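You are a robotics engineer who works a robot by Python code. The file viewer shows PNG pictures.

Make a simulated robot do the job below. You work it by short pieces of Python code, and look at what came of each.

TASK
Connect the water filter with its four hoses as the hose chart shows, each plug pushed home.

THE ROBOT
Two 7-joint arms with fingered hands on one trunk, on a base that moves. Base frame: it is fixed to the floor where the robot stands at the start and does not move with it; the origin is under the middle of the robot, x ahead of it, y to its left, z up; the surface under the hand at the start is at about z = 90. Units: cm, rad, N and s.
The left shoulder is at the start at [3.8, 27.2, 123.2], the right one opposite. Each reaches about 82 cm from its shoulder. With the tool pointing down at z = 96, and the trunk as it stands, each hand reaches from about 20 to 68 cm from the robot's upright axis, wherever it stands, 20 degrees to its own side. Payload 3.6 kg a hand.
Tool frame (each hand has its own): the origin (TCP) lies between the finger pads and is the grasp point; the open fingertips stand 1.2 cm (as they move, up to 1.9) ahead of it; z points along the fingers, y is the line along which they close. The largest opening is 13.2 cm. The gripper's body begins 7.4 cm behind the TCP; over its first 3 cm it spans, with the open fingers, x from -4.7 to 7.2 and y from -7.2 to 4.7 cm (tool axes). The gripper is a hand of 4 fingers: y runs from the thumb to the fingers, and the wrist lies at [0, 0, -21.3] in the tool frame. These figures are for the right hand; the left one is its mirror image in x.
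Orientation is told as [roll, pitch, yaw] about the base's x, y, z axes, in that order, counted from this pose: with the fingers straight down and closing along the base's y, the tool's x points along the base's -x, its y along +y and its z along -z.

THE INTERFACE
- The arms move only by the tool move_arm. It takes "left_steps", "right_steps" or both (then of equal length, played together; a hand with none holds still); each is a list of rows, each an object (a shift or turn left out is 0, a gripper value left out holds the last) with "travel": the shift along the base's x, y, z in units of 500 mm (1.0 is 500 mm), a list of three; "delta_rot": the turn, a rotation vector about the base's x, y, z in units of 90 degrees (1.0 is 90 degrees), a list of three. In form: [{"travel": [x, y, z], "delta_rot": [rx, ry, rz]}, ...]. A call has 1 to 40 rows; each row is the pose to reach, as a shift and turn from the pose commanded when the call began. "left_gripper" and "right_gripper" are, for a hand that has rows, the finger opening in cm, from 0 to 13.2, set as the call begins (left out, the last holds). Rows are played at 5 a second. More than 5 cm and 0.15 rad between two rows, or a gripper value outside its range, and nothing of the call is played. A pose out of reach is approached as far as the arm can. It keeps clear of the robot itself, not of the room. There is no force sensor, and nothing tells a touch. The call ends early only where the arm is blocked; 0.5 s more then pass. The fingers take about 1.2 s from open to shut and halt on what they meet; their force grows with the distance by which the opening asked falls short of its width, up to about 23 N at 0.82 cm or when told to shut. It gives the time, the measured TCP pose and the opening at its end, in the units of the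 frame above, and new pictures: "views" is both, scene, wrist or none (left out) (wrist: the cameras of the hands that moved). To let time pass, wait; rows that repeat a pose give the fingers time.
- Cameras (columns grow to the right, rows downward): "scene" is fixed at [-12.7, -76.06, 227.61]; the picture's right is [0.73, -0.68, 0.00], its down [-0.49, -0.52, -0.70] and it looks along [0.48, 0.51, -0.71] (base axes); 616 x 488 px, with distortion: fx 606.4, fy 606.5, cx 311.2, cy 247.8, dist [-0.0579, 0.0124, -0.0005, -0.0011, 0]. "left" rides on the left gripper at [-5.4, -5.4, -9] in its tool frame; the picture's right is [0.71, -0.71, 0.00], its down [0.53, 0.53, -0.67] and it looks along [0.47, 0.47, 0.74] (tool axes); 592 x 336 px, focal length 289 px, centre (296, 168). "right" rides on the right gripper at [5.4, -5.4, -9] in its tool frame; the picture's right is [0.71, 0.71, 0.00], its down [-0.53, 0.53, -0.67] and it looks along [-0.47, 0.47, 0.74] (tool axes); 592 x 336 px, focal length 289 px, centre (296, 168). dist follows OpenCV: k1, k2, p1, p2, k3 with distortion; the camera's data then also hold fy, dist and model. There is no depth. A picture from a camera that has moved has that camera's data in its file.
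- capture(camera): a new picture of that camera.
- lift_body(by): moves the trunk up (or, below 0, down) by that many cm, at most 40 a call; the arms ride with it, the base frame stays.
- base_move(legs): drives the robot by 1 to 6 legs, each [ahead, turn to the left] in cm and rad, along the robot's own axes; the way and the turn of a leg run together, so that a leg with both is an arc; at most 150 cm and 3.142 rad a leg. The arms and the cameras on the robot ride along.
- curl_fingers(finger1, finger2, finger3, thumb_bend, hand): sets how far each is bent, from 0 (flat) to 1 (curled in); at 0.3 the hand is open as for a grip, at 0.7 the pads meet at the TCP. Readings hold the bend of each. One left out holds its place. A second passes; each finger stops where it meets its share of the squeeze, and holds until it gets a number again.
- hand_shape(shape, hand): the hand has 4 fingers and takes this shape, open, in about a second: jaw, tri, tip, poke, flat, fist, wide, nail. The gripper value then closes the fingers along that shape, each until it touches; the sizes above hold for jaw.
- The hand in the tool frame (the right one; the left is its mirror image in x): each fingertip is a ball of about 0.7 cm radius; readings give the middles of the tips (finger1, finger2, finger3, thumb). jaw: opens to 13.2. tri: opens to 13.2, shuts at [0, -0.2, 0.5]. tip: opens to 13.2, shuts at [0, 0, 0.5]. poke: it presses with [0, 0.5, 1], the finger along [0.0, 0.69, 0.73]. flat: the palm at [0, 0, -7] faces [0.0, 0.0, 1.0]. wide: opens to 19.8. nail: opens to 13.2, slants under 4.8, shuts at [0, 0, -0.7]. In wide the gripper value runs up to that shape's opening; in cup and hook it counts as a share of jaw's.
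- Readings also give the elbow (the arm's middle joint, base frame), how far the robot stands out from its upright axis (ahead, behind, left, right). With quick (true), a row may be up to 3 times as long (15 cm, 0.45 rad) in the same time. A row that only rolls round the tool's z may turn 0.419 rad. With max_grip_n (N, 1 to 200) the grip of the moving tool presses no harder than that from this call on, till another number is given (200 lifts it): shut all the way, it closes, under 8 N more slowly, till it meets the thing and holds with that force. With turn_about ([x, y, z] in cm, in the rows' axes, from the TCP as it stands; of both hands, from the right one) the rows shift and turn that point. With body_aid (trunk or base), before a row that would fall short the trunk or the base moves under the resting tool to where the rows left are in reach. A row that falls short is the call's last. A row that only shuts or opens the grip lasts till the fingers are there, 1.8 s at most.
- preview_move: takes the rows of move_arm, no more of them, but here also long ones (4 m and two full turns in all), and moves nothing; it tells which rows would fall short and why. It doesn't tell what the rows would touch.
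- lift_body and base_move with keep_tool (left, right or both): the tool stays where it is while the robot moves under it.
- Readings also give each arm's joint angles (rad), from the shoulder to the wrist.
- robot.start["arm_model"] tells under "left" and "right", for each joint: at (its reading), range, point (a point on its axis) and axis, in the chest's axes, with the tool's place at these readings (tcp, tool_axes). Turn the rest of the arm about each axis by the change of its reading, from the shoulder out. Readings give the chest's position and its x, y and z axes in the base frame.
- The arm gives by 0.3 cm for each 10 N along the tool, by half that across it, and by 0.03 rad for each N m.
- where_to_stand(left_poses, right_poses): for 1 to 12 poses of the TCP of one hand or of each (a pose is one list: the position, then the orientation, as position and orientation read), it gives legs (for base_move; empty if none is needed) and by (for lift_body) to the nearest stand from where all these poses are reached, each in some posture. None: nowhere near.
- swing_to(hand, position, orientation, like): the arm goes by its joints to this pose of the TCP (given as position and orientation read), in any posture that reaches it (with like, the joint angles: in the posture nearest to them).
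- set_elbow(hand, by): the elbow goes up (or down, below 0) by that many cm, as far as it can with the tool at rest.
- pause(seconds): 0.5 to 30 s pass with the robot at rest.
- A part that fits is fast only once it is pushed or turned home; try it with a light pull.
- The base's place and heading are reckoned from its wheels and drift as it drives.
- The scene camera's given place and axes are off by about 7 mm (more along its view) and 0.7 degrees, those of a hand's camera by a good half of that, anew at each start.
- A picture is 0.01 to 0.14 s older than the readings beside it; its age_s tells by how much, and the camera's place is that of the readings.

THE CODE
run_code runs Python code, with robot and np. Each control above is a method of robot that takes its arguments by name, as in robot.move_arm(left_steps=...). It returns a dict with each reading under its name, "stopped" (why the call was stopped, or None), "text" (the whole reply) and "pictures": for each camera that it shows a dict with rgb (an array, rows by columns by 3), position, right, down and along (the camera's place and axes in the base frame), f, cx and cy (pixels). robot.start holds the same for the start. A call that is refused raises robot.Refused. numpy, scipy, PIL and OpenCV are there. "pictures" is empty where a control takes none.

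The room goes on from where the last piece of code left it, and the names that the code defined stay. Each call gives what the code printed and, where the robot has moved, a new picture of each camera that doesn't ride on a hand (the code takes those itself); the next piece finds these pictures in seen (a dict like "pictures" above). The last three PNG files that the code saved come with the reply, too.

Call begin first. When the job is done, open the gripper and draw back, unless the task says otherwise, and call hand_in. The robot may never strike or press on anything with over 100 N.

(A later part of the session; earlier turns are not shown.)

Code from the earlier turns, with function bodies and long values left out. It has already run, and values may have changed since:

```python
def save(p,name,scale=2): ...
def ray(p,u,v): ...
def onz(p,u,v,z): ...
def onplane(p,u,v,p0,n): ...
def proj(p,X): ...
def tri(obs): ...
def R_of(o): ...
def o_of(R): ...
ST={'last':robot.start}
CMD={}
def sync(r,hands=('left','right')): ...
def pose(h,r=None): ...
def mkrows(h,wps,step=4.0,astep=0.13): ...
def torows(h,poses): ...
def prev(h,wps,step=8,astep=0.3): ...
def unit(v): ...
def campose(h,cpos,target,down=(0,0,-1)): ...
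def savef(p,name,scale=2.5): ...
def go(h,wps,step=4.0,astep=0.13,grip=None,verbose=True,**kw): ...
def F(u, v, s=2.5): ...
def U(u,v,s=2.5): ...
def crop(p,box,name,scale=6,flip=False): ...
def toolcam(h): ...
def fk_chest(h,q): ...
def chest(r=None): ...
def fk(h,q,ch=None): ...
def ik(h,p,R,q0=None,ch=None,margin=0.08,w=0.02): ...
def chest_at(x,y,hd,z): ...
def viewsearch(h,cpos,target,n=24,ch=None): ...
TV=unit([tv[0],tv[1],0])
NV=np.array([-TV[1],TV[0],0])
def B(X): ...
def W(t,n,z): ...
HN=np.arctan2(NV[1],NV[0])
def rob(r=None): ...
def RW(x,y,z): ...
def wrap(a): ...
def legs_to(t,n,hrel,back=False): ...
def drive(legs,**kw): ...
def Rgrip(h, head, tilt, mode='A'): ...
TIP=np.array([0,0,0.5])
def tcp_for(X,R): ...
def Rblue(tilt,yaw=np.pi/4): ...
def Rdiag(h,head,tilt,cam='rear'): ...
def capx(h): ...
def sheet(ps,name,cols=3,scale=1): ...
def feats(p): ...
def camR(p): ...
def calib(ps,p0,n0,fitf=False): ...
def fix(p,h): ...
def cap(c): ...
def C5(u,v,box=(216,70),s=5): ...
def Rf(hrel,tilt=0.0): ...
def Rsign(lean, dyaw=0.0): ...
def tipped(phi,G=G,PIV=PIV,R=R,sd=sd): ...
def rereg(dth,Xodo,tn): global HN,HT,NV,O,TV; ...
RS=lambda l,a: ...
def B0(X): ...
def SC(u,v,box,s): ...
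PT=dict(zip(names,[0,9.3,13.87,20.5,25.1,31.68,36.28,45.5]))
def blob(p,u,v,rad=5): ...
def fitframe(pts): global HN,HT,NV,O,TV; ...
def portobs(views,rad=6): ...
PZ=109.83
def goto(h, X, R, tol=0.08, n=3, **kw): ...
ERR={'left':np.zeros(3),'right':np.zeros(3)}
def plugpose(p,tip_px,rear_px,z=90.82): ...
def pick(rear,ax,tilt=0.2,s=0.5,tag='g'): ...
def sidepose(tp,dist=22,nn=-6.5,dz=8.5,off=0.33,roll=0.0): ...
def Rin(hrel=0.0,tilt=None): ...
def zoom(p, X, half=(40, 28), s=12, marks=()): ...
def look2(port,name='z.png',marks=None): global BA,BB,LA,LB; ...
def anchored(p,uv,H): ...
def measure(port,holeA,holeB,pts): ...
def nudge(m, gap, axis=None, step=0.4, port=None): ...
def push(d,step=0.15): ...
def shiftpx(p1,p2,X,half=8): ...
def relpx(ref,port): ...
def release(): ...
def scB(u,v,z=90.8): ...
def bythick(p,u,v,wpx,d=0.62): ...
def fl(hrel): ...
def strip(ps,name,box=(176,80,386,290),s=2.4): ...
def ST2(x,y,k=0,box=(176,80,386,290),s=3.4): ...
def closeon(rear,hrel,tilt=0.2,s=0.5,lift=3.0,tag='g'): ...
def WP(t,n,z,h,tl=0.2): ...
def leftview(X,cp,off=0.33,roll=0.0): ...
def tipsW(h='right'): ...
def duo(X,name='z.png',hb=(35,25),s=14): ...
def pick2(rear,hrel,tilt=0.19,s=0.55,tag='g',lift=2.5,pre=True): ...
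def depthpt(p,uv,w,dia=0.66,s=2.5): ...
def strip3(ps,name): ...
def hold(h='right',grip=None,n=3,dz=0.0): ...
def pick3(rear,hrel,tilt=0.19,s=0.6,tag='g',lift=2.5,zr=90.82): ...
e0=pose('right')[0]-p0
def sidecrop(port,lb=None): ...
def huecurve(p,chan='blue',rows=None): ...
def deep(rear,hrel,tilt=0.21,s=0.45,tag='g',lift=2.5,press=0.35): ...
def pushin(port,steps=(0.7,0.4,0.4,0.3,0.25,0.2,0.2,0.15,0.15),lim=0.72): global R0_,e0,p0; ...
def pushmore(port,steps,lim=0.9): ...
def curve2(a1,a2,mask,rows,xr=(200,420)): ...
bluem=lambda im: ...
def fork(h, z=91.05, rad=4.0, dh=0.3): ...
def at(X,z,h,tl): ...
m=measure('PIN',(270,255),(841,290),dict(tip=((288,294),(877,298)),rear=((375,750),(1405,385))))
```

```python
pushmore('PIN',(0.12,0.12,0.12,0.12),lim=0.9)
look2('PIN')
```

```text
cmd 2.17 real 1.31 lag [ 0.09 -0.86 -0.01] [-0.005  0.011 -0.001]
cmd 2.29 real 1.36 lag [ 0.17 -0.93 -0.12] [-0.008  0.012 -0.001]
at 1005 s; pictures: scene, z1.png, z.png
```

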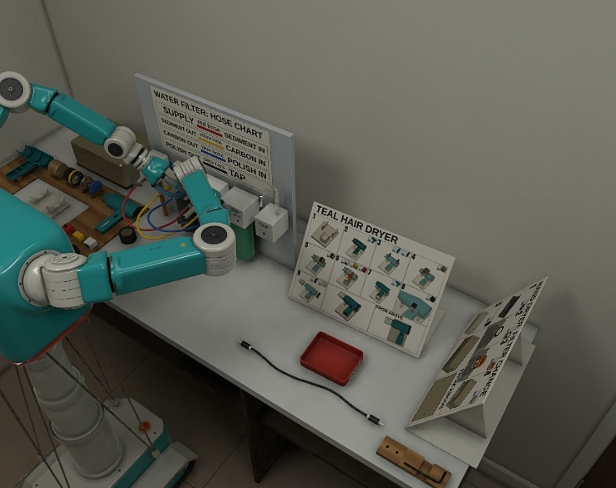

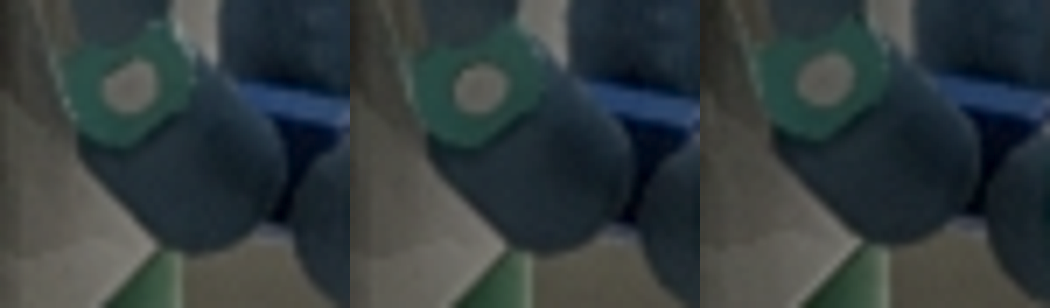

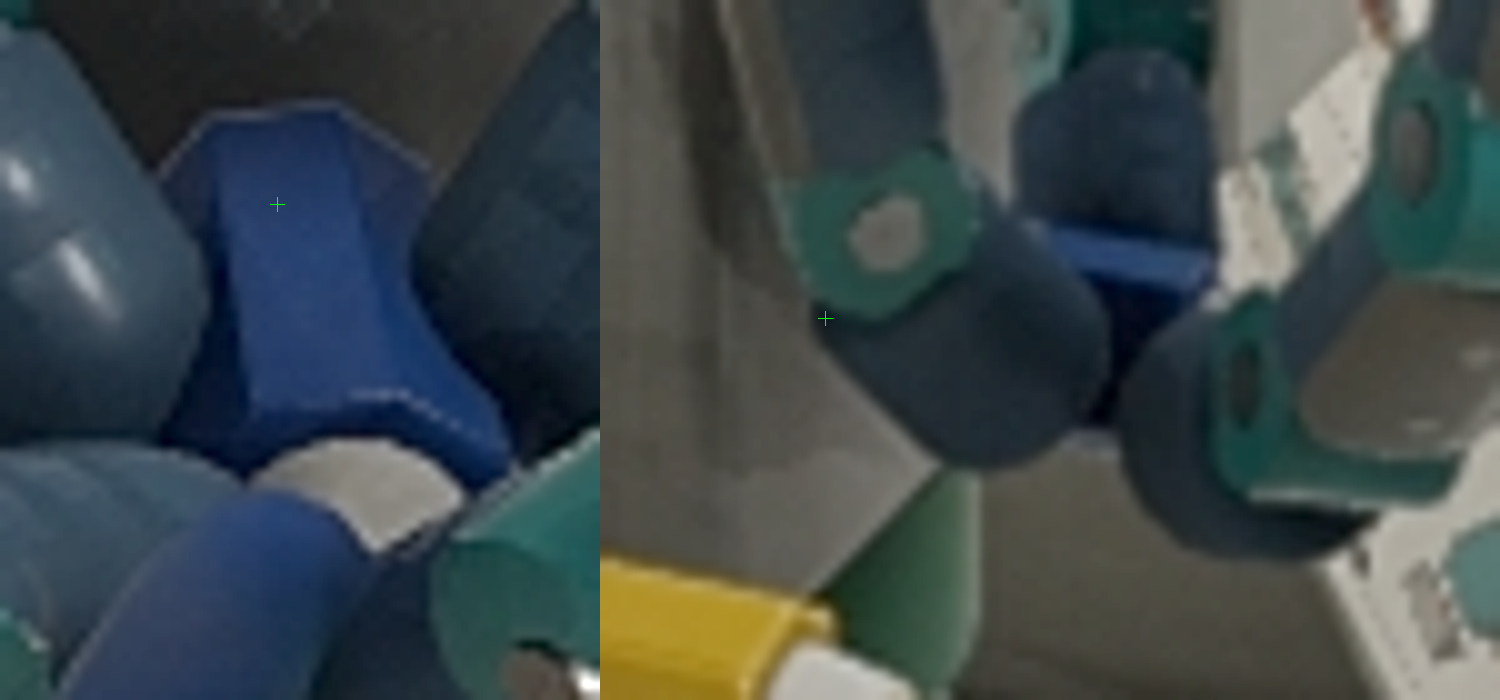

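```python
pushmore('PIN',(-0.9,),lim=2)
print(B(pose('right')[0]+pose('right')[1]@TIP))
p,R=CMD['right']; go('right',[(p-NV*0.25,R)],step=0.06,grip=2.9,verbose=False)
Xm=B(pose('right')[0]+pose('right')[1]@TIP); print(Xm)
go('right',[(tcp_for(W(PT['PIN']+0.05,-3.85,110.0),Rin(0,0.3))+ERR['right'],Rin(0,0.3))],step=0.15,astep=0.04,verbose=False)
print(B(pose('right')[0]+pose('right')[1]@TIP))
look2('PIN')
```

```text
cmd 1.39 real 1.33 lag [ 0.18 -0.06 -0.11] [-0.004  0.002 -0.001]
[ 31.495  -3.208 109.832]
[ 31.334  -3.323 109.872]
[ 31.754  -3.757 110.132]
at 1010 s; pictures: scene, z1.png, z.png
```

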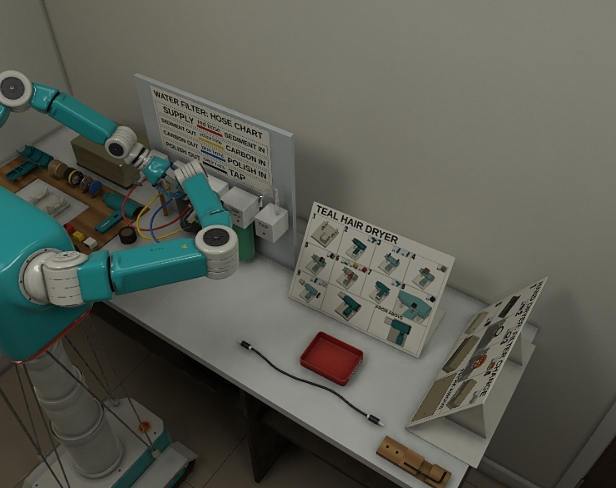

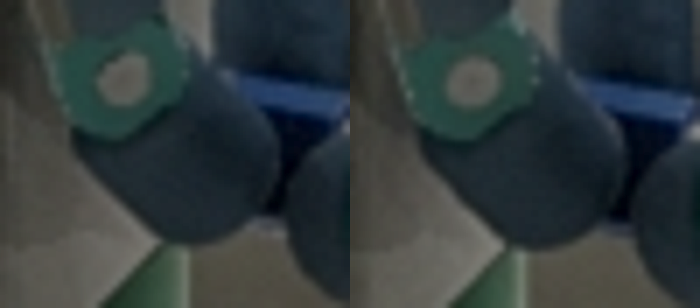

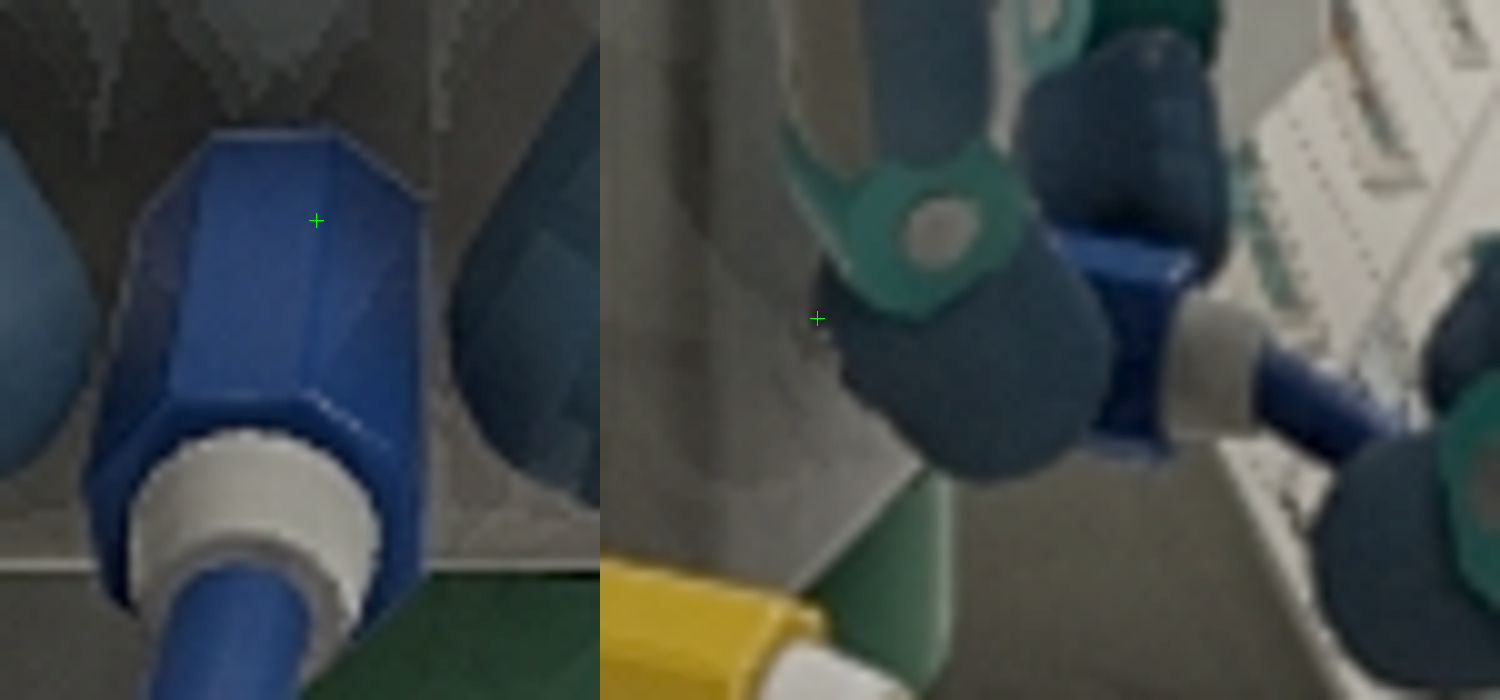

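```python
hold(dz=-0.15,n=2); hold(grip=0,n=6); print(ST['last']['right_fingertips'])
pushin('PIN',steps=(0.35,0.25,0.2,0.15,0.15,0.15,0.15),lim=0.8)
look2('PIN')
```

```text
[[1.01, -0.01, 0.75], [0.01, 1.6, 0.49], [-1.61, 0.02, 0.43], [-0.04, -0.88, 0.61]]
cmd 0.35 real 0.12 lag [ 0.02 -0.23 -0.17] [-0.003  0.003  0.005]
cmd 0.6 real 0.13 lag [ 0.01 -0.47 -0.19] [-0.005  0.006  0.003]
cmd 0.8 real 0.17 lag [ 0.01 -0.63 -0.2 ] [-0.005  0.009  0.003]
cmd 0.95 real 0.13 lag [-0.05 -0.82 -0.09] [-0.006  0.011  0.004]
at 1016 s; pictures: scene, z1.png, z.png
```

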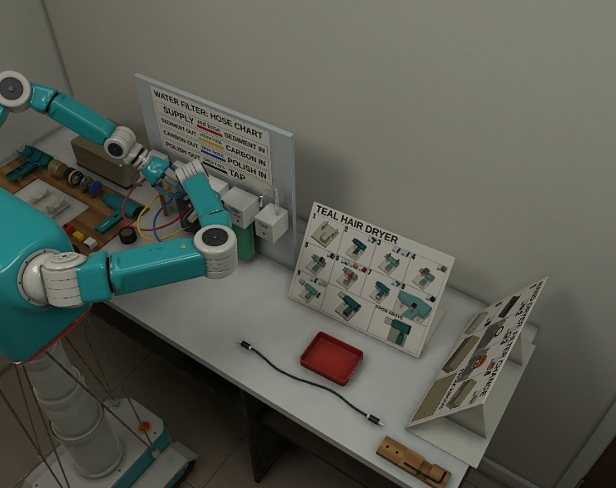

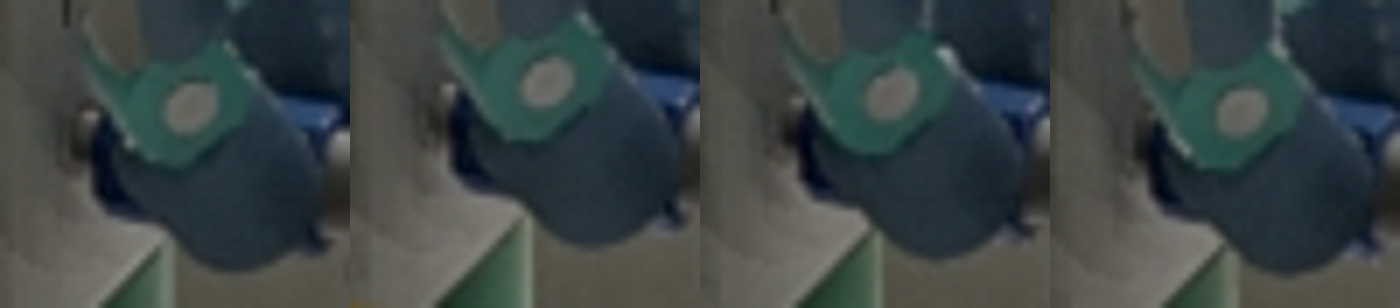

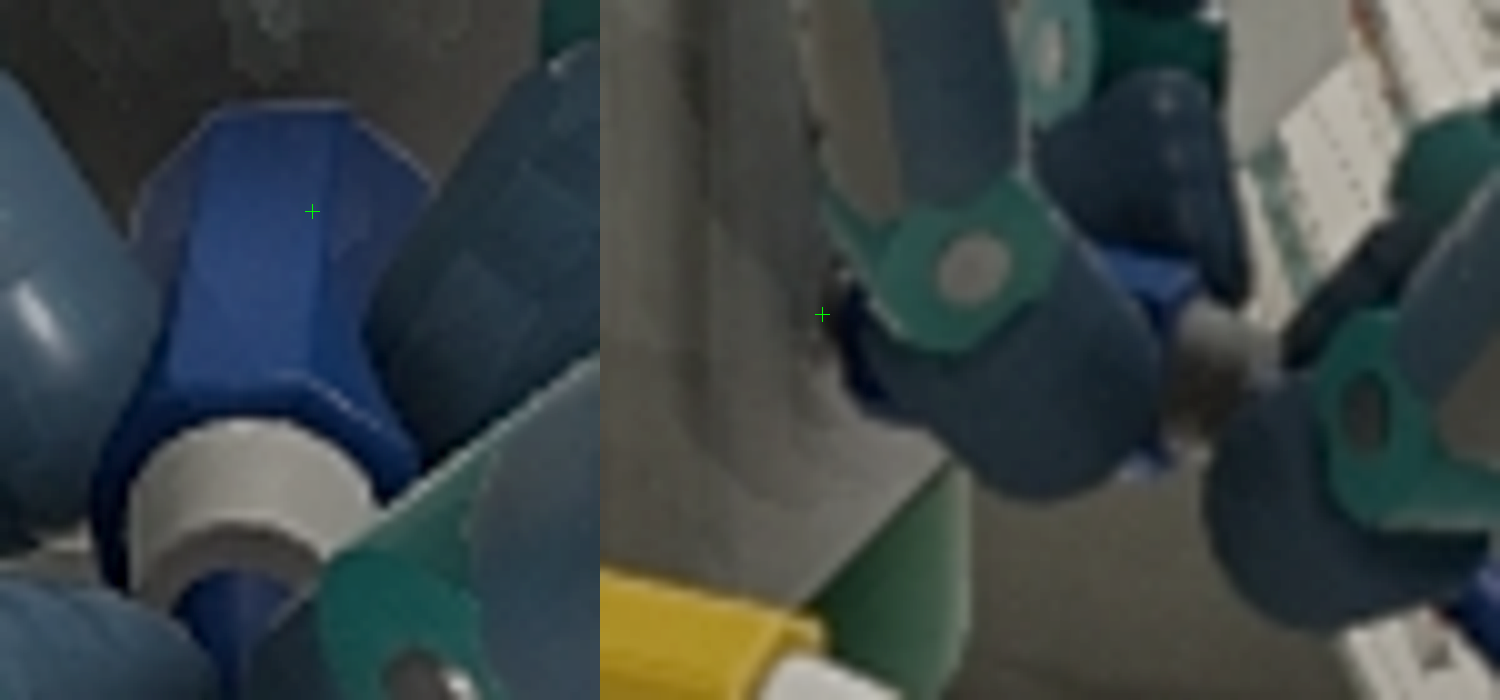

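```python
pushmore('PIN',(-0.6,),lim=2)
hold(dz=0.25,n=3); e=pose('right')[0]-CMD['right'][0]-e0; print(e@TV,e@NV,e[2])
pushmore('PIN',(0.25,0.2,0.15,0.12,0.12),lim=0.85)
look2('PIN')
```

```text
cmd 0.35 real 0.15 lag [-0.05 -0.2  -0.08] [-0.003  0.004  0.005]
-0.023574121560089544 -0.1488924148803095 -0.35999999999999943
cmd 0.6 real 0.21 lag [-0.01 -0.39 -0.34] [-0.006  0.009  0.004]
cmd 0.8 real 0.27 lag [-0.07 -0.53 -0.2 ] [-0.005  0.011  0.004]
cmd 0.95 real 0.32 lag [-0.1  -0.63 -0.38] [-0.004  0.01   0.008]
cmd 1.07 real 0.49 lag [-0.1  -0.58 -0.31] [-0.004  0.01   0.008]
cmd 1.19 real 0.54 lag [-0.09 -0.65 -0.3 ] [-0.004  0.01   0.008]
at 1021 s; pictures: scene, z1.png, z.png
```

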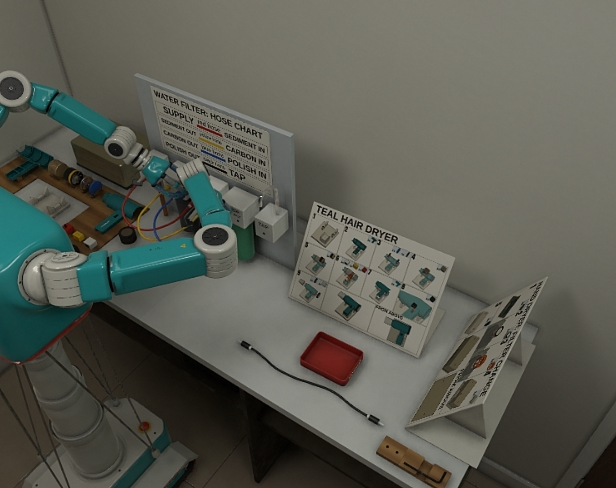

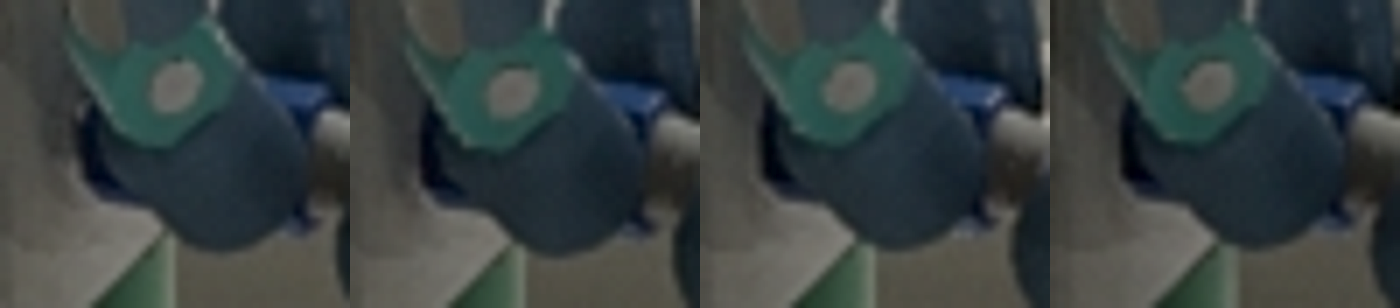

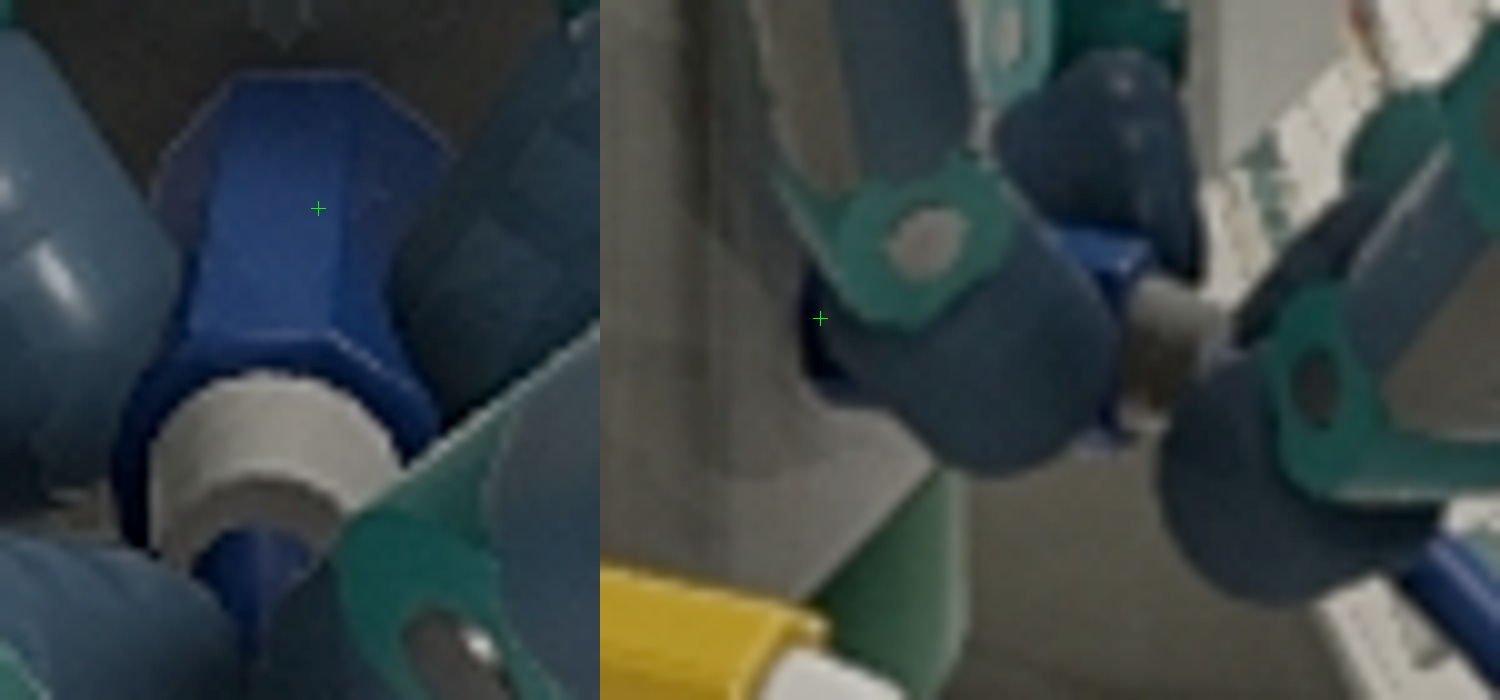

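```python
pushmore('PIN',(0.15,-0.8,-0.3),lim=0.95)
release()
look2('PIN')
```

```text
cmd 1.34 real 0.57 lag [-0.08 -0.77 -0.19] [-0.005  0.012  0.008]
cmd 0.54 real 0.54 lag [-0.08  0.   -0.16] [-0.002  0.005  0.006]
cmd 0.24 real 0.51 lag [-0.04  0.27 -0.15] [-0.002  0.002  0.002]
right at [ 44.9   33.89 117.74] err [ 0.153 -0.006 -0.063] [-0.003  0.001  0.005] open 3.48 q [ 1.316  1.07  -1.058  1.937  1.374 -1.545  0.332] t 1029.0
at 1029 s; pictures: scene, z1.png, z.png
```

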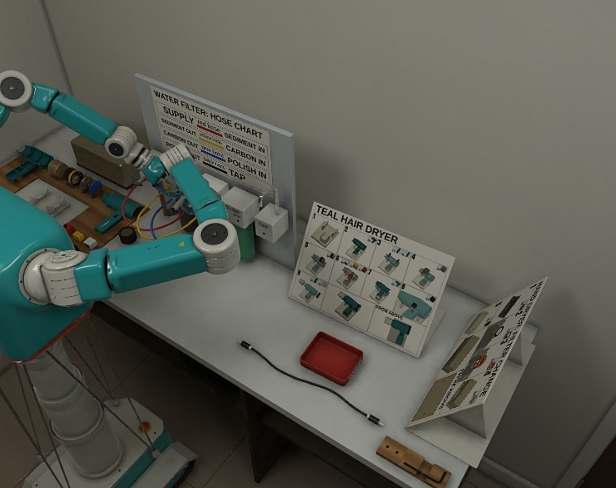

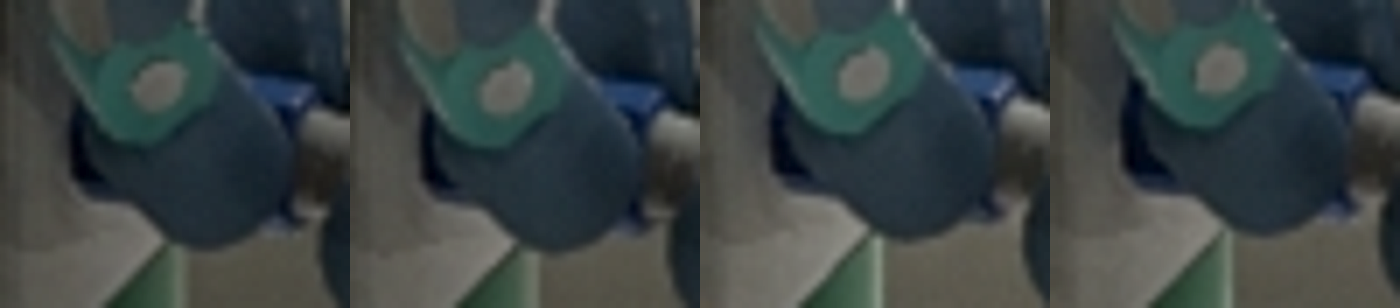

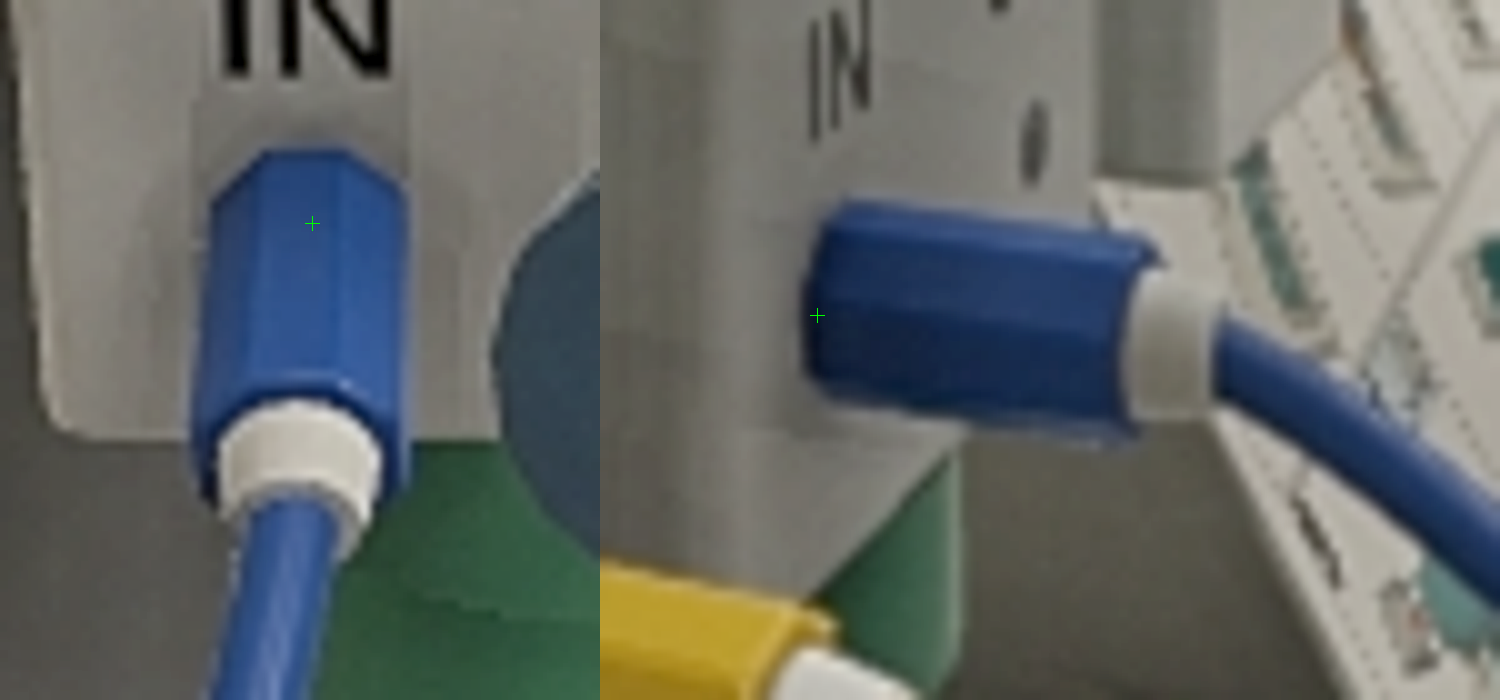

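```python
pl,Rl=CMD['left']
go('left',[(pl+[0,0,4],Rl),(pl-NV*3-TV*8+[0,0,6],Rl)],step=2.5)
wps=[WP(38,-12,118,0.1,0.2),WP(48,-17,112,0.6,0.15),WP(55,-22,102,1.3,0.15),WP(56.5,-23.5,96,1.55,0.2)]
x=prev('right',wps)
go('right',wps,step=2.5,grip=5)
a=cap('right'); savef(a,'r.png')
```

```text
left at [ 40.24  51.64 123.58] err [ 0.411  0.293 -0.113] [-0.001 -0.001  0.001] open 0.37 q [ 2.173  0.661 -2.051  1.782  2.304 -0.164 -0.876] t 1031.7
every row is in reach
right fingertips at the last pose, as now bent (base frame): [[34.2, 4.0, 95.5], [33.4, 7.2, 96.2], [36.8, 8.0, 96.2], [37.5, 4.7, 95.4]]
right at [35.4   5.83 96.37] err [ 0.207 -0.076 -0.12 ] [-0.001  0.004  0.005] open 4.84 q [ 0.607  1.627 -1.178  1.822  1.751 -0.908 -2.108] t 1035.9
at 1036 s; pictures: scene, r.png
```

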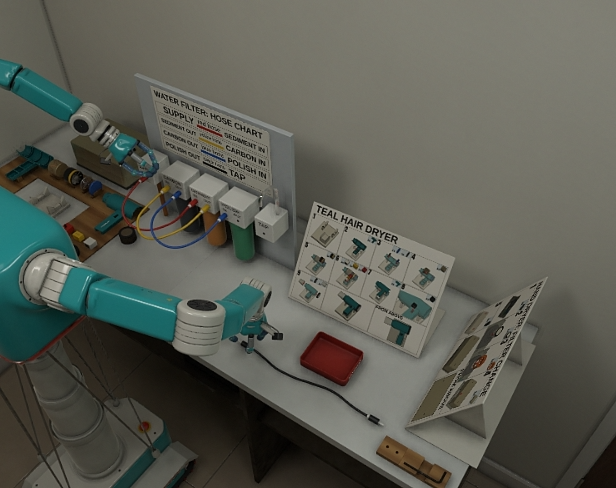

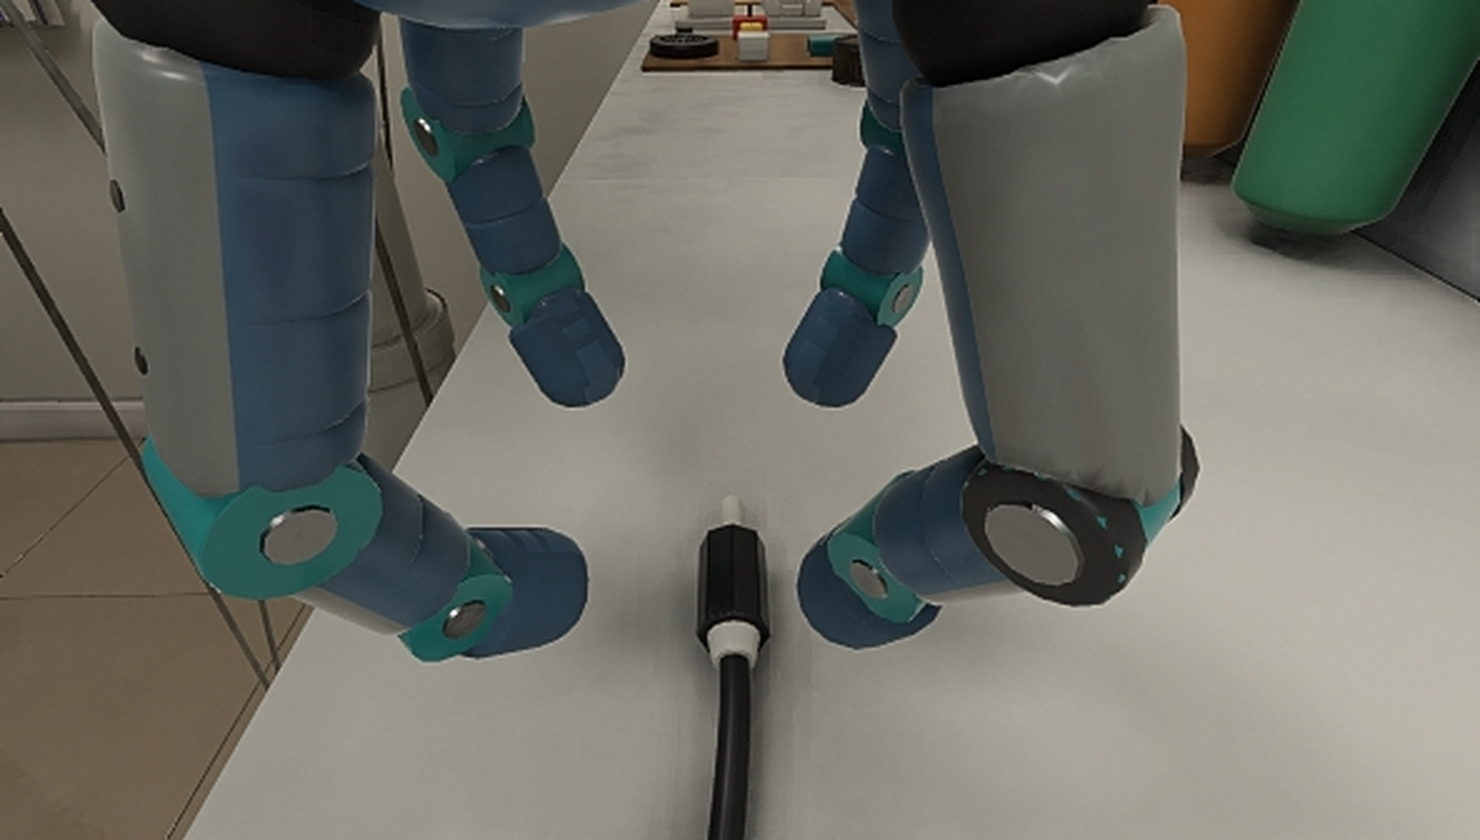

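```python
rear,ax=plugpose(a,F(732,503),F(734,658)); h0=wrap(np.arctan2(ax[1],ax[0])-HN); f_,l_=fl(h0); X=rear+f_*0.5
goto('right',[X[0],X[1],93.0],Rin(h0,0.21),step=1.2,grip=3.6,n=2)
goto('right',[X[0],X[1],91.7],Rin(h0,0.21),step=0.5,n=0)
a=cap('right'); savef(a,'r.png')
```

```text
plug rear [ 57.047 -22.874  90.82 ] len 4.56 hrel 1.571
right tips at [ 56.513 -22.945  93.061] err [-0.076  0.017  0.061] ang [-0.002  0.002  0.   ] open 3.49 q [ 0.58  1.55 -1.19  1.75  1.74 -0.89 -2.15] t 1038.1
right tips at [ 56.492 -22.816  91.821] err [0.044 0.067 0.121] ang [-0.001  0.001  0.   ] open 3.49 q [ 0.57  1.52 -1.19  1.72  1.72 -0.87 -2.15] t 1039.0
at 1039 s; pictures: scene, r.png
```

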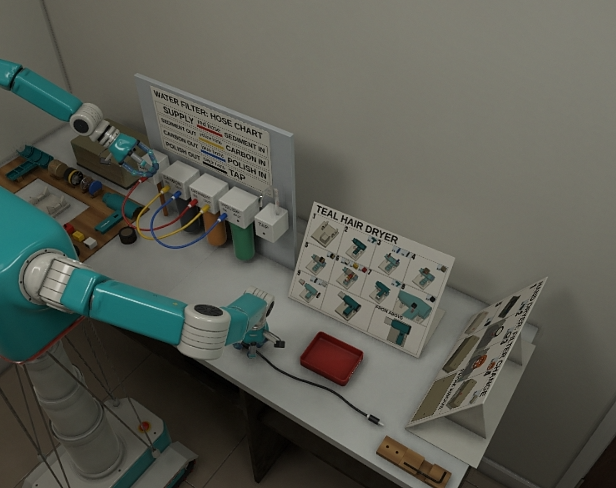

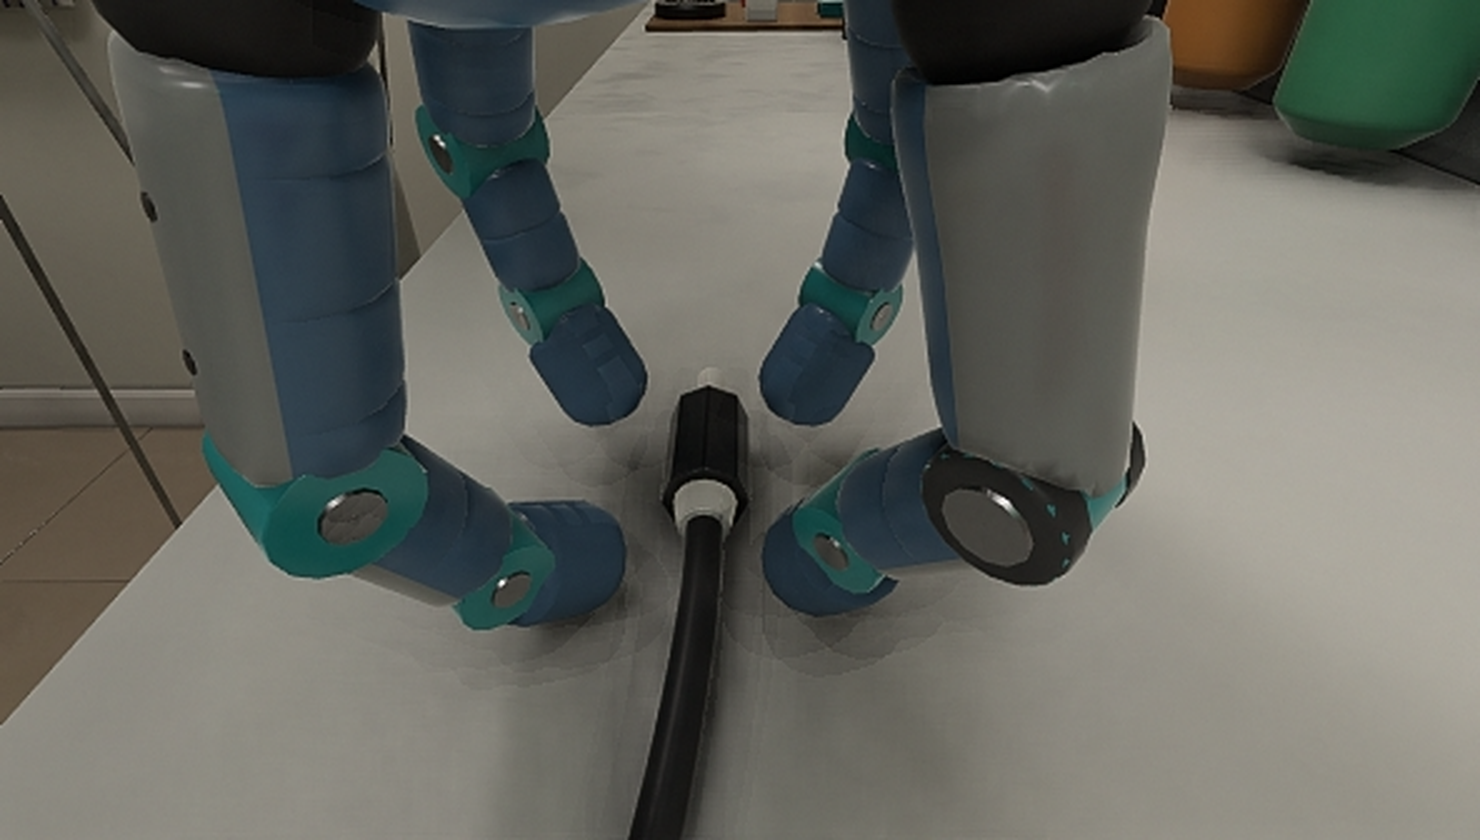

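```python
rear,ax=plugpose(a,F(711,378),F(705,524))
R=deep(rear,wrap(np.arctan2(ax[1],ax[0])-HN),s=0.5)
```

```text
plug rear [ 57.076 -22.954  90.82 ] len 4.53 hrel 1.581
right tips at [ 56.665 -23.045  91.431] err [-0.061 -0.105  0.031] ang [-0.003  0.003 -0.001] open 2.9 q [ 0.56  1.52 -1.19  1.71  1.72 -0.87 -2.17] t 1041.6
[90.723 91.386 91.341 90.786] 0.28 s 0.36
[[0.86, 0.01, 0.57], [-0.06, 1.58, 0.38], [-1.52, -0.03, 0.52], [0.0, -1.05, 0.47]] [90.72  91.264 91.105 90.789]
right at [35.64  5.83 93.63] err [ 0.22  -0.066 -0.109] [-0.003  0.002 -0.001] open 1.1 q [ 0.571  1.559 -1.173  1.751  1.738 -0.89  -2.164] t 1046.3
[[0.86, 0.01, 0.57], [-0.06, 1.58, 0.38], [-1.52, -0.03, 0.52], [0.0, -1.05, 0.47]]
at 1046 s; pictures: scene, g.png
```

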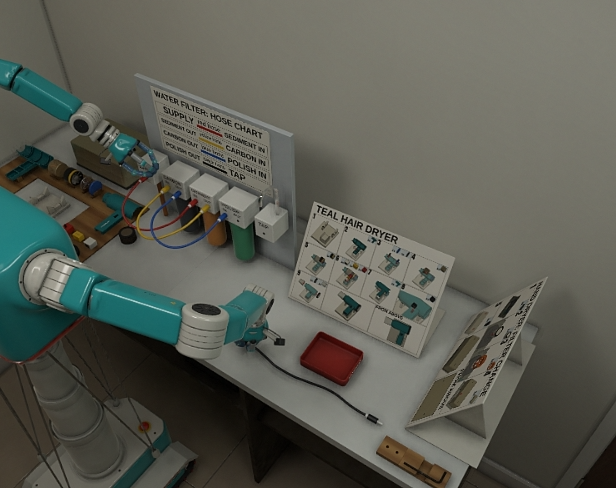

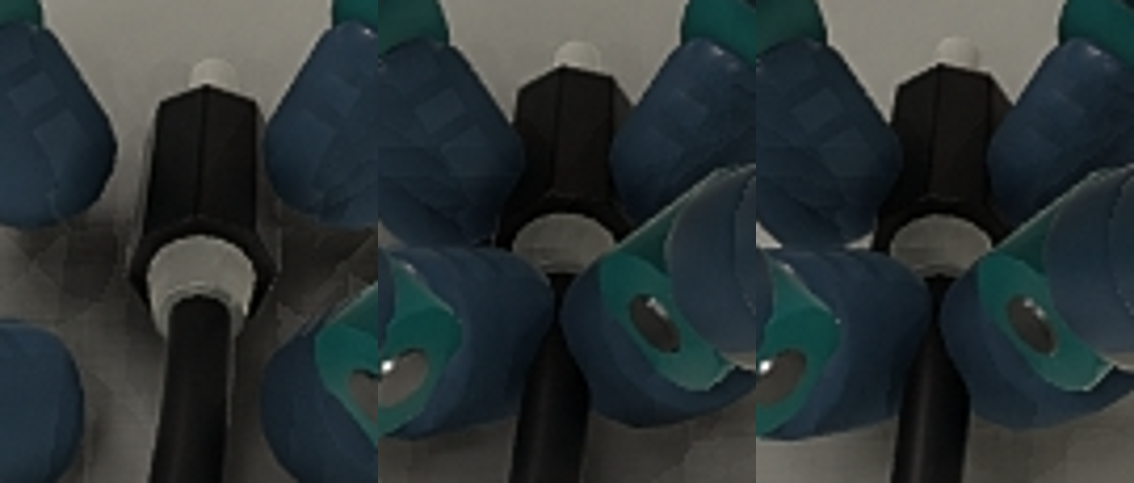

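```python
pl,Rl=CMD['left']; p,R_=sidepose(PT['POUT'],dist=21,nn=-10,dz=8.5); print(B(p))
x=prev('left',[(p+[0,0,3]-TV*3,R_),(p,R_)])
wps=[WP(45,-24,94.5,1.5,0.21),WP(38,-23,97,1.35,0.21),WP(37.5,-19,105,1.1,0.21),WP(37,-13,110.5,0.8,0.21),WP(36.3,-9.5,110.5,0,0.22)]
x=prev('right',wps)
if 'every row' in x['text']:
    go('left',[(p+[0,0,3]-TV*3,R_),(p,R_)],step=2.5)
    go('right',wps,step=1.2,astep=0.07)
    print(ST['last']['right_fingertips'])
    a=cap('right'); savef(a,'r.png')
```

```text
[ 26.141  -5.357 117.693]
every row is in reach
left fingertips at the last pose, as now bent (base frame): [[45.7, 39.6, 116.7], [46.1, 38.8, 117.6], [47.2, 39.7, 117.6], [46.7, 40.4, 116.7]]
every row is in reach
right fingertips at the last pose, as now bent (base frame): [[43.6, 29.4, 110.2], [45.1, 30.2, 110.7], [45.7, 28.0, 110.6], [43.8, 28.0, 110.2]]
left at [ 46.15  40.03 117.6 ] err [ 0.447  0.264 -0.093] [-0.002  0.    -0.001] open 0.37 q [ 2.012  0.236 -1.96   1.295  2.253 -0.236 -0.794] t 1048.2
right at [ 44.32  28.79 110.76] err [ 0.372 -0.104 -0.228] [-0.004  0.003 -0.001] open 1.15 q [ 1.115  1.145 -1.04   1.958  1.326 -1.475  0.244] t 1058.3
[[0.96, -0.03, 0.61], [-0.06, 1.58, 0.38], [-1.52, -0.03, 0.52], [0.0, -0.89, 0.5]]
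at 1059 s; pictures: scene, r.png
```

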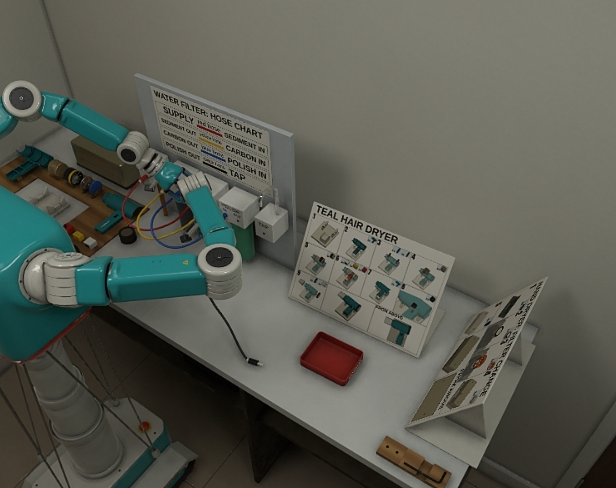

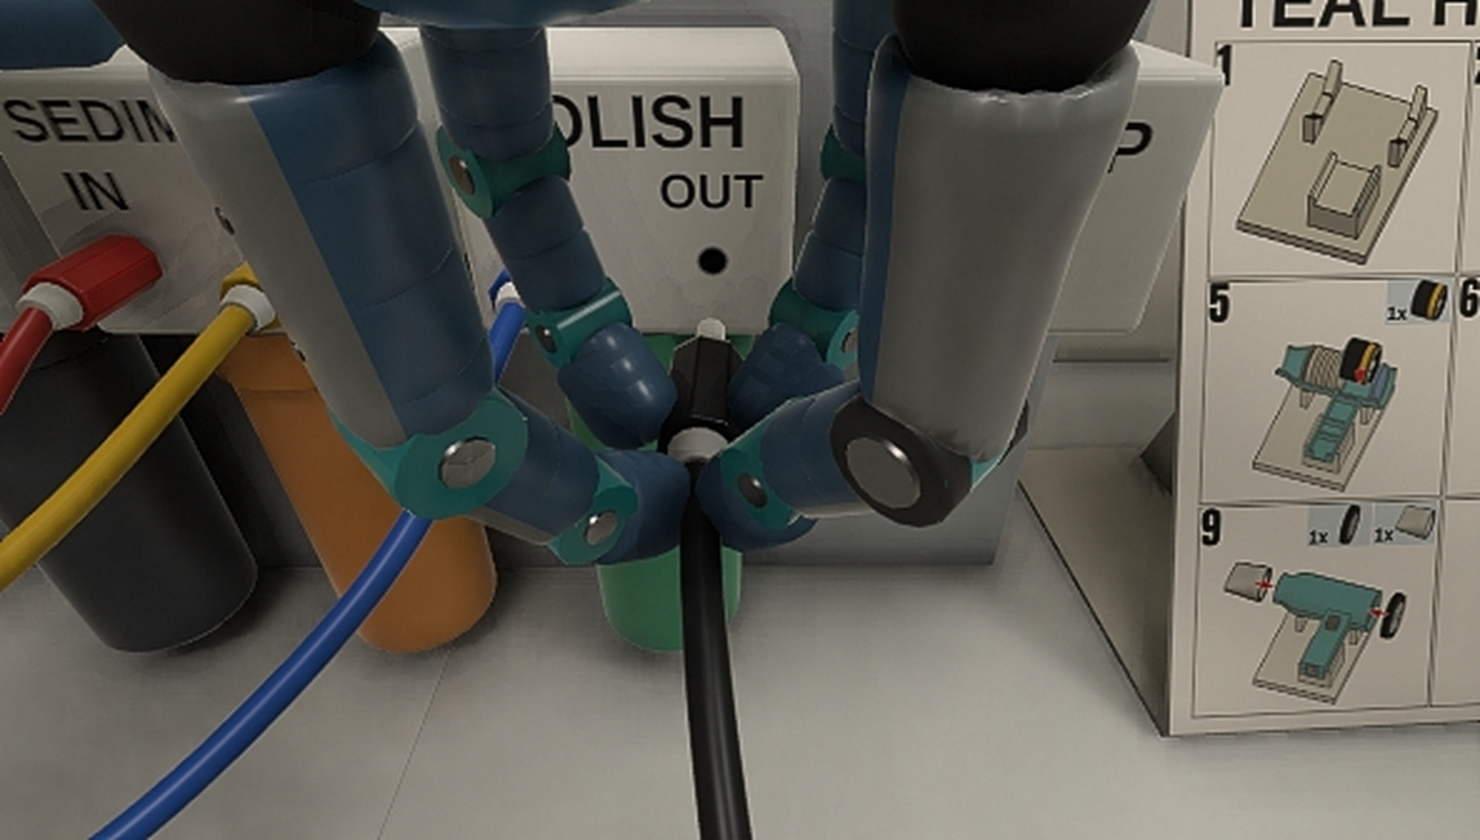

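```python
goto('right',W(PT['POUT'],-5.4,PZ+0.15),Rin(0,0.23),step=1.0)
look2('POUT')
```

```text
right tips at [ 36.43   -5.429 110.073] err [-0.001 -0.125  0.093] ang [-0.001 -0.003 -0.001] open 1.15 q [ 1.14  1.07 -1.06  1.8   1.3  -1.44  0.16] t 1063.5
at 1064 s; pictures: scene, z.png
```

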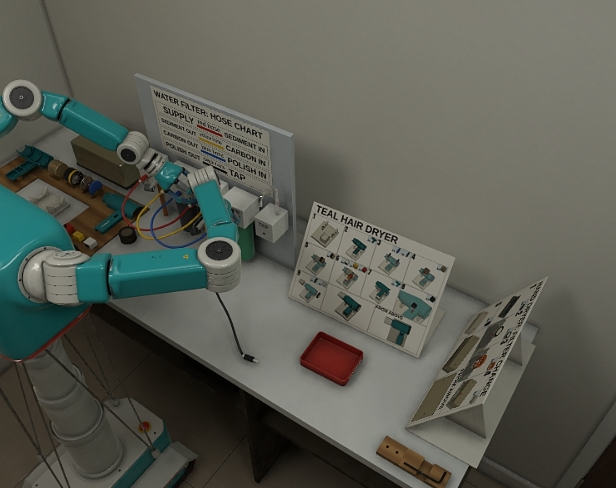

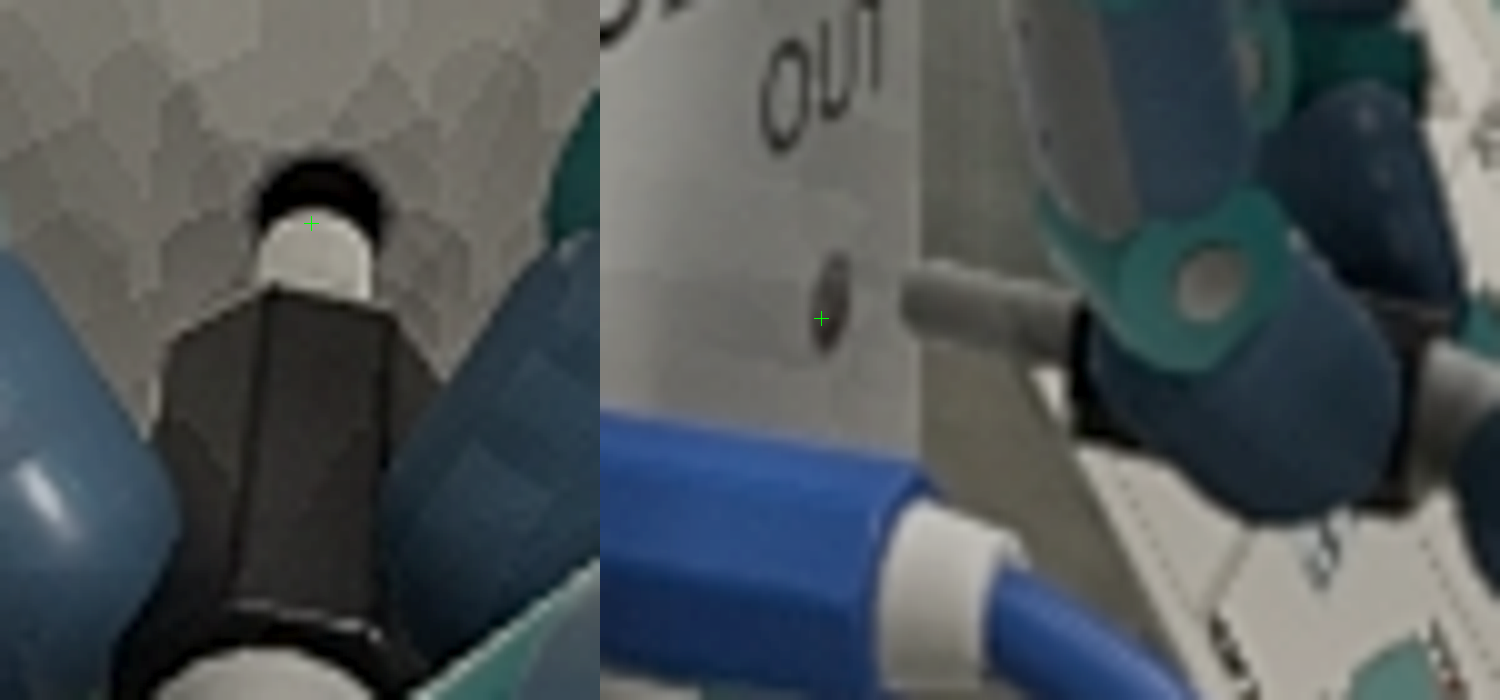

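```python
m=measure('POUT',(319,213),(830,304),dict(tip=((316,262),(906,290)),base=((303,420),(1090,328)),rear=((268,765),(1440,410))))
```

```text
tip t,n,z from hole [ 0.01 -0.66  0.2 ] | full tri [ 0.02 -0.69  0.13] [0.08 0.08]
base t,n,z from hole [-0.01 -2.22  0.13] | full tri [ 0.   -2.26  0.05] [0.09 0.09]
rear t,n,z from hole [-0.07 -4.97 -0.06] | full tri [-0.06 -5.   -0.11] [0.05 0.05]
at 1064 s; pictures: none, as the robot has not moved
```

```python
nudge(np.array([0.015,-0.67,0.17]),0.3,axis=[0.018,1,0.05],port='POUT')
look2('POUT')
```

```text
right at [ 48.33  29.9  110.63] err [ 0.255 -0.046 -0.101] [-0.003  0.006  0.004] open 1.15 q [ 1.161  1.045 -1.063  1.728  1.358 -1.478  0.089] t 1065.0
at 1066 s; pictures: scene, z.png
```

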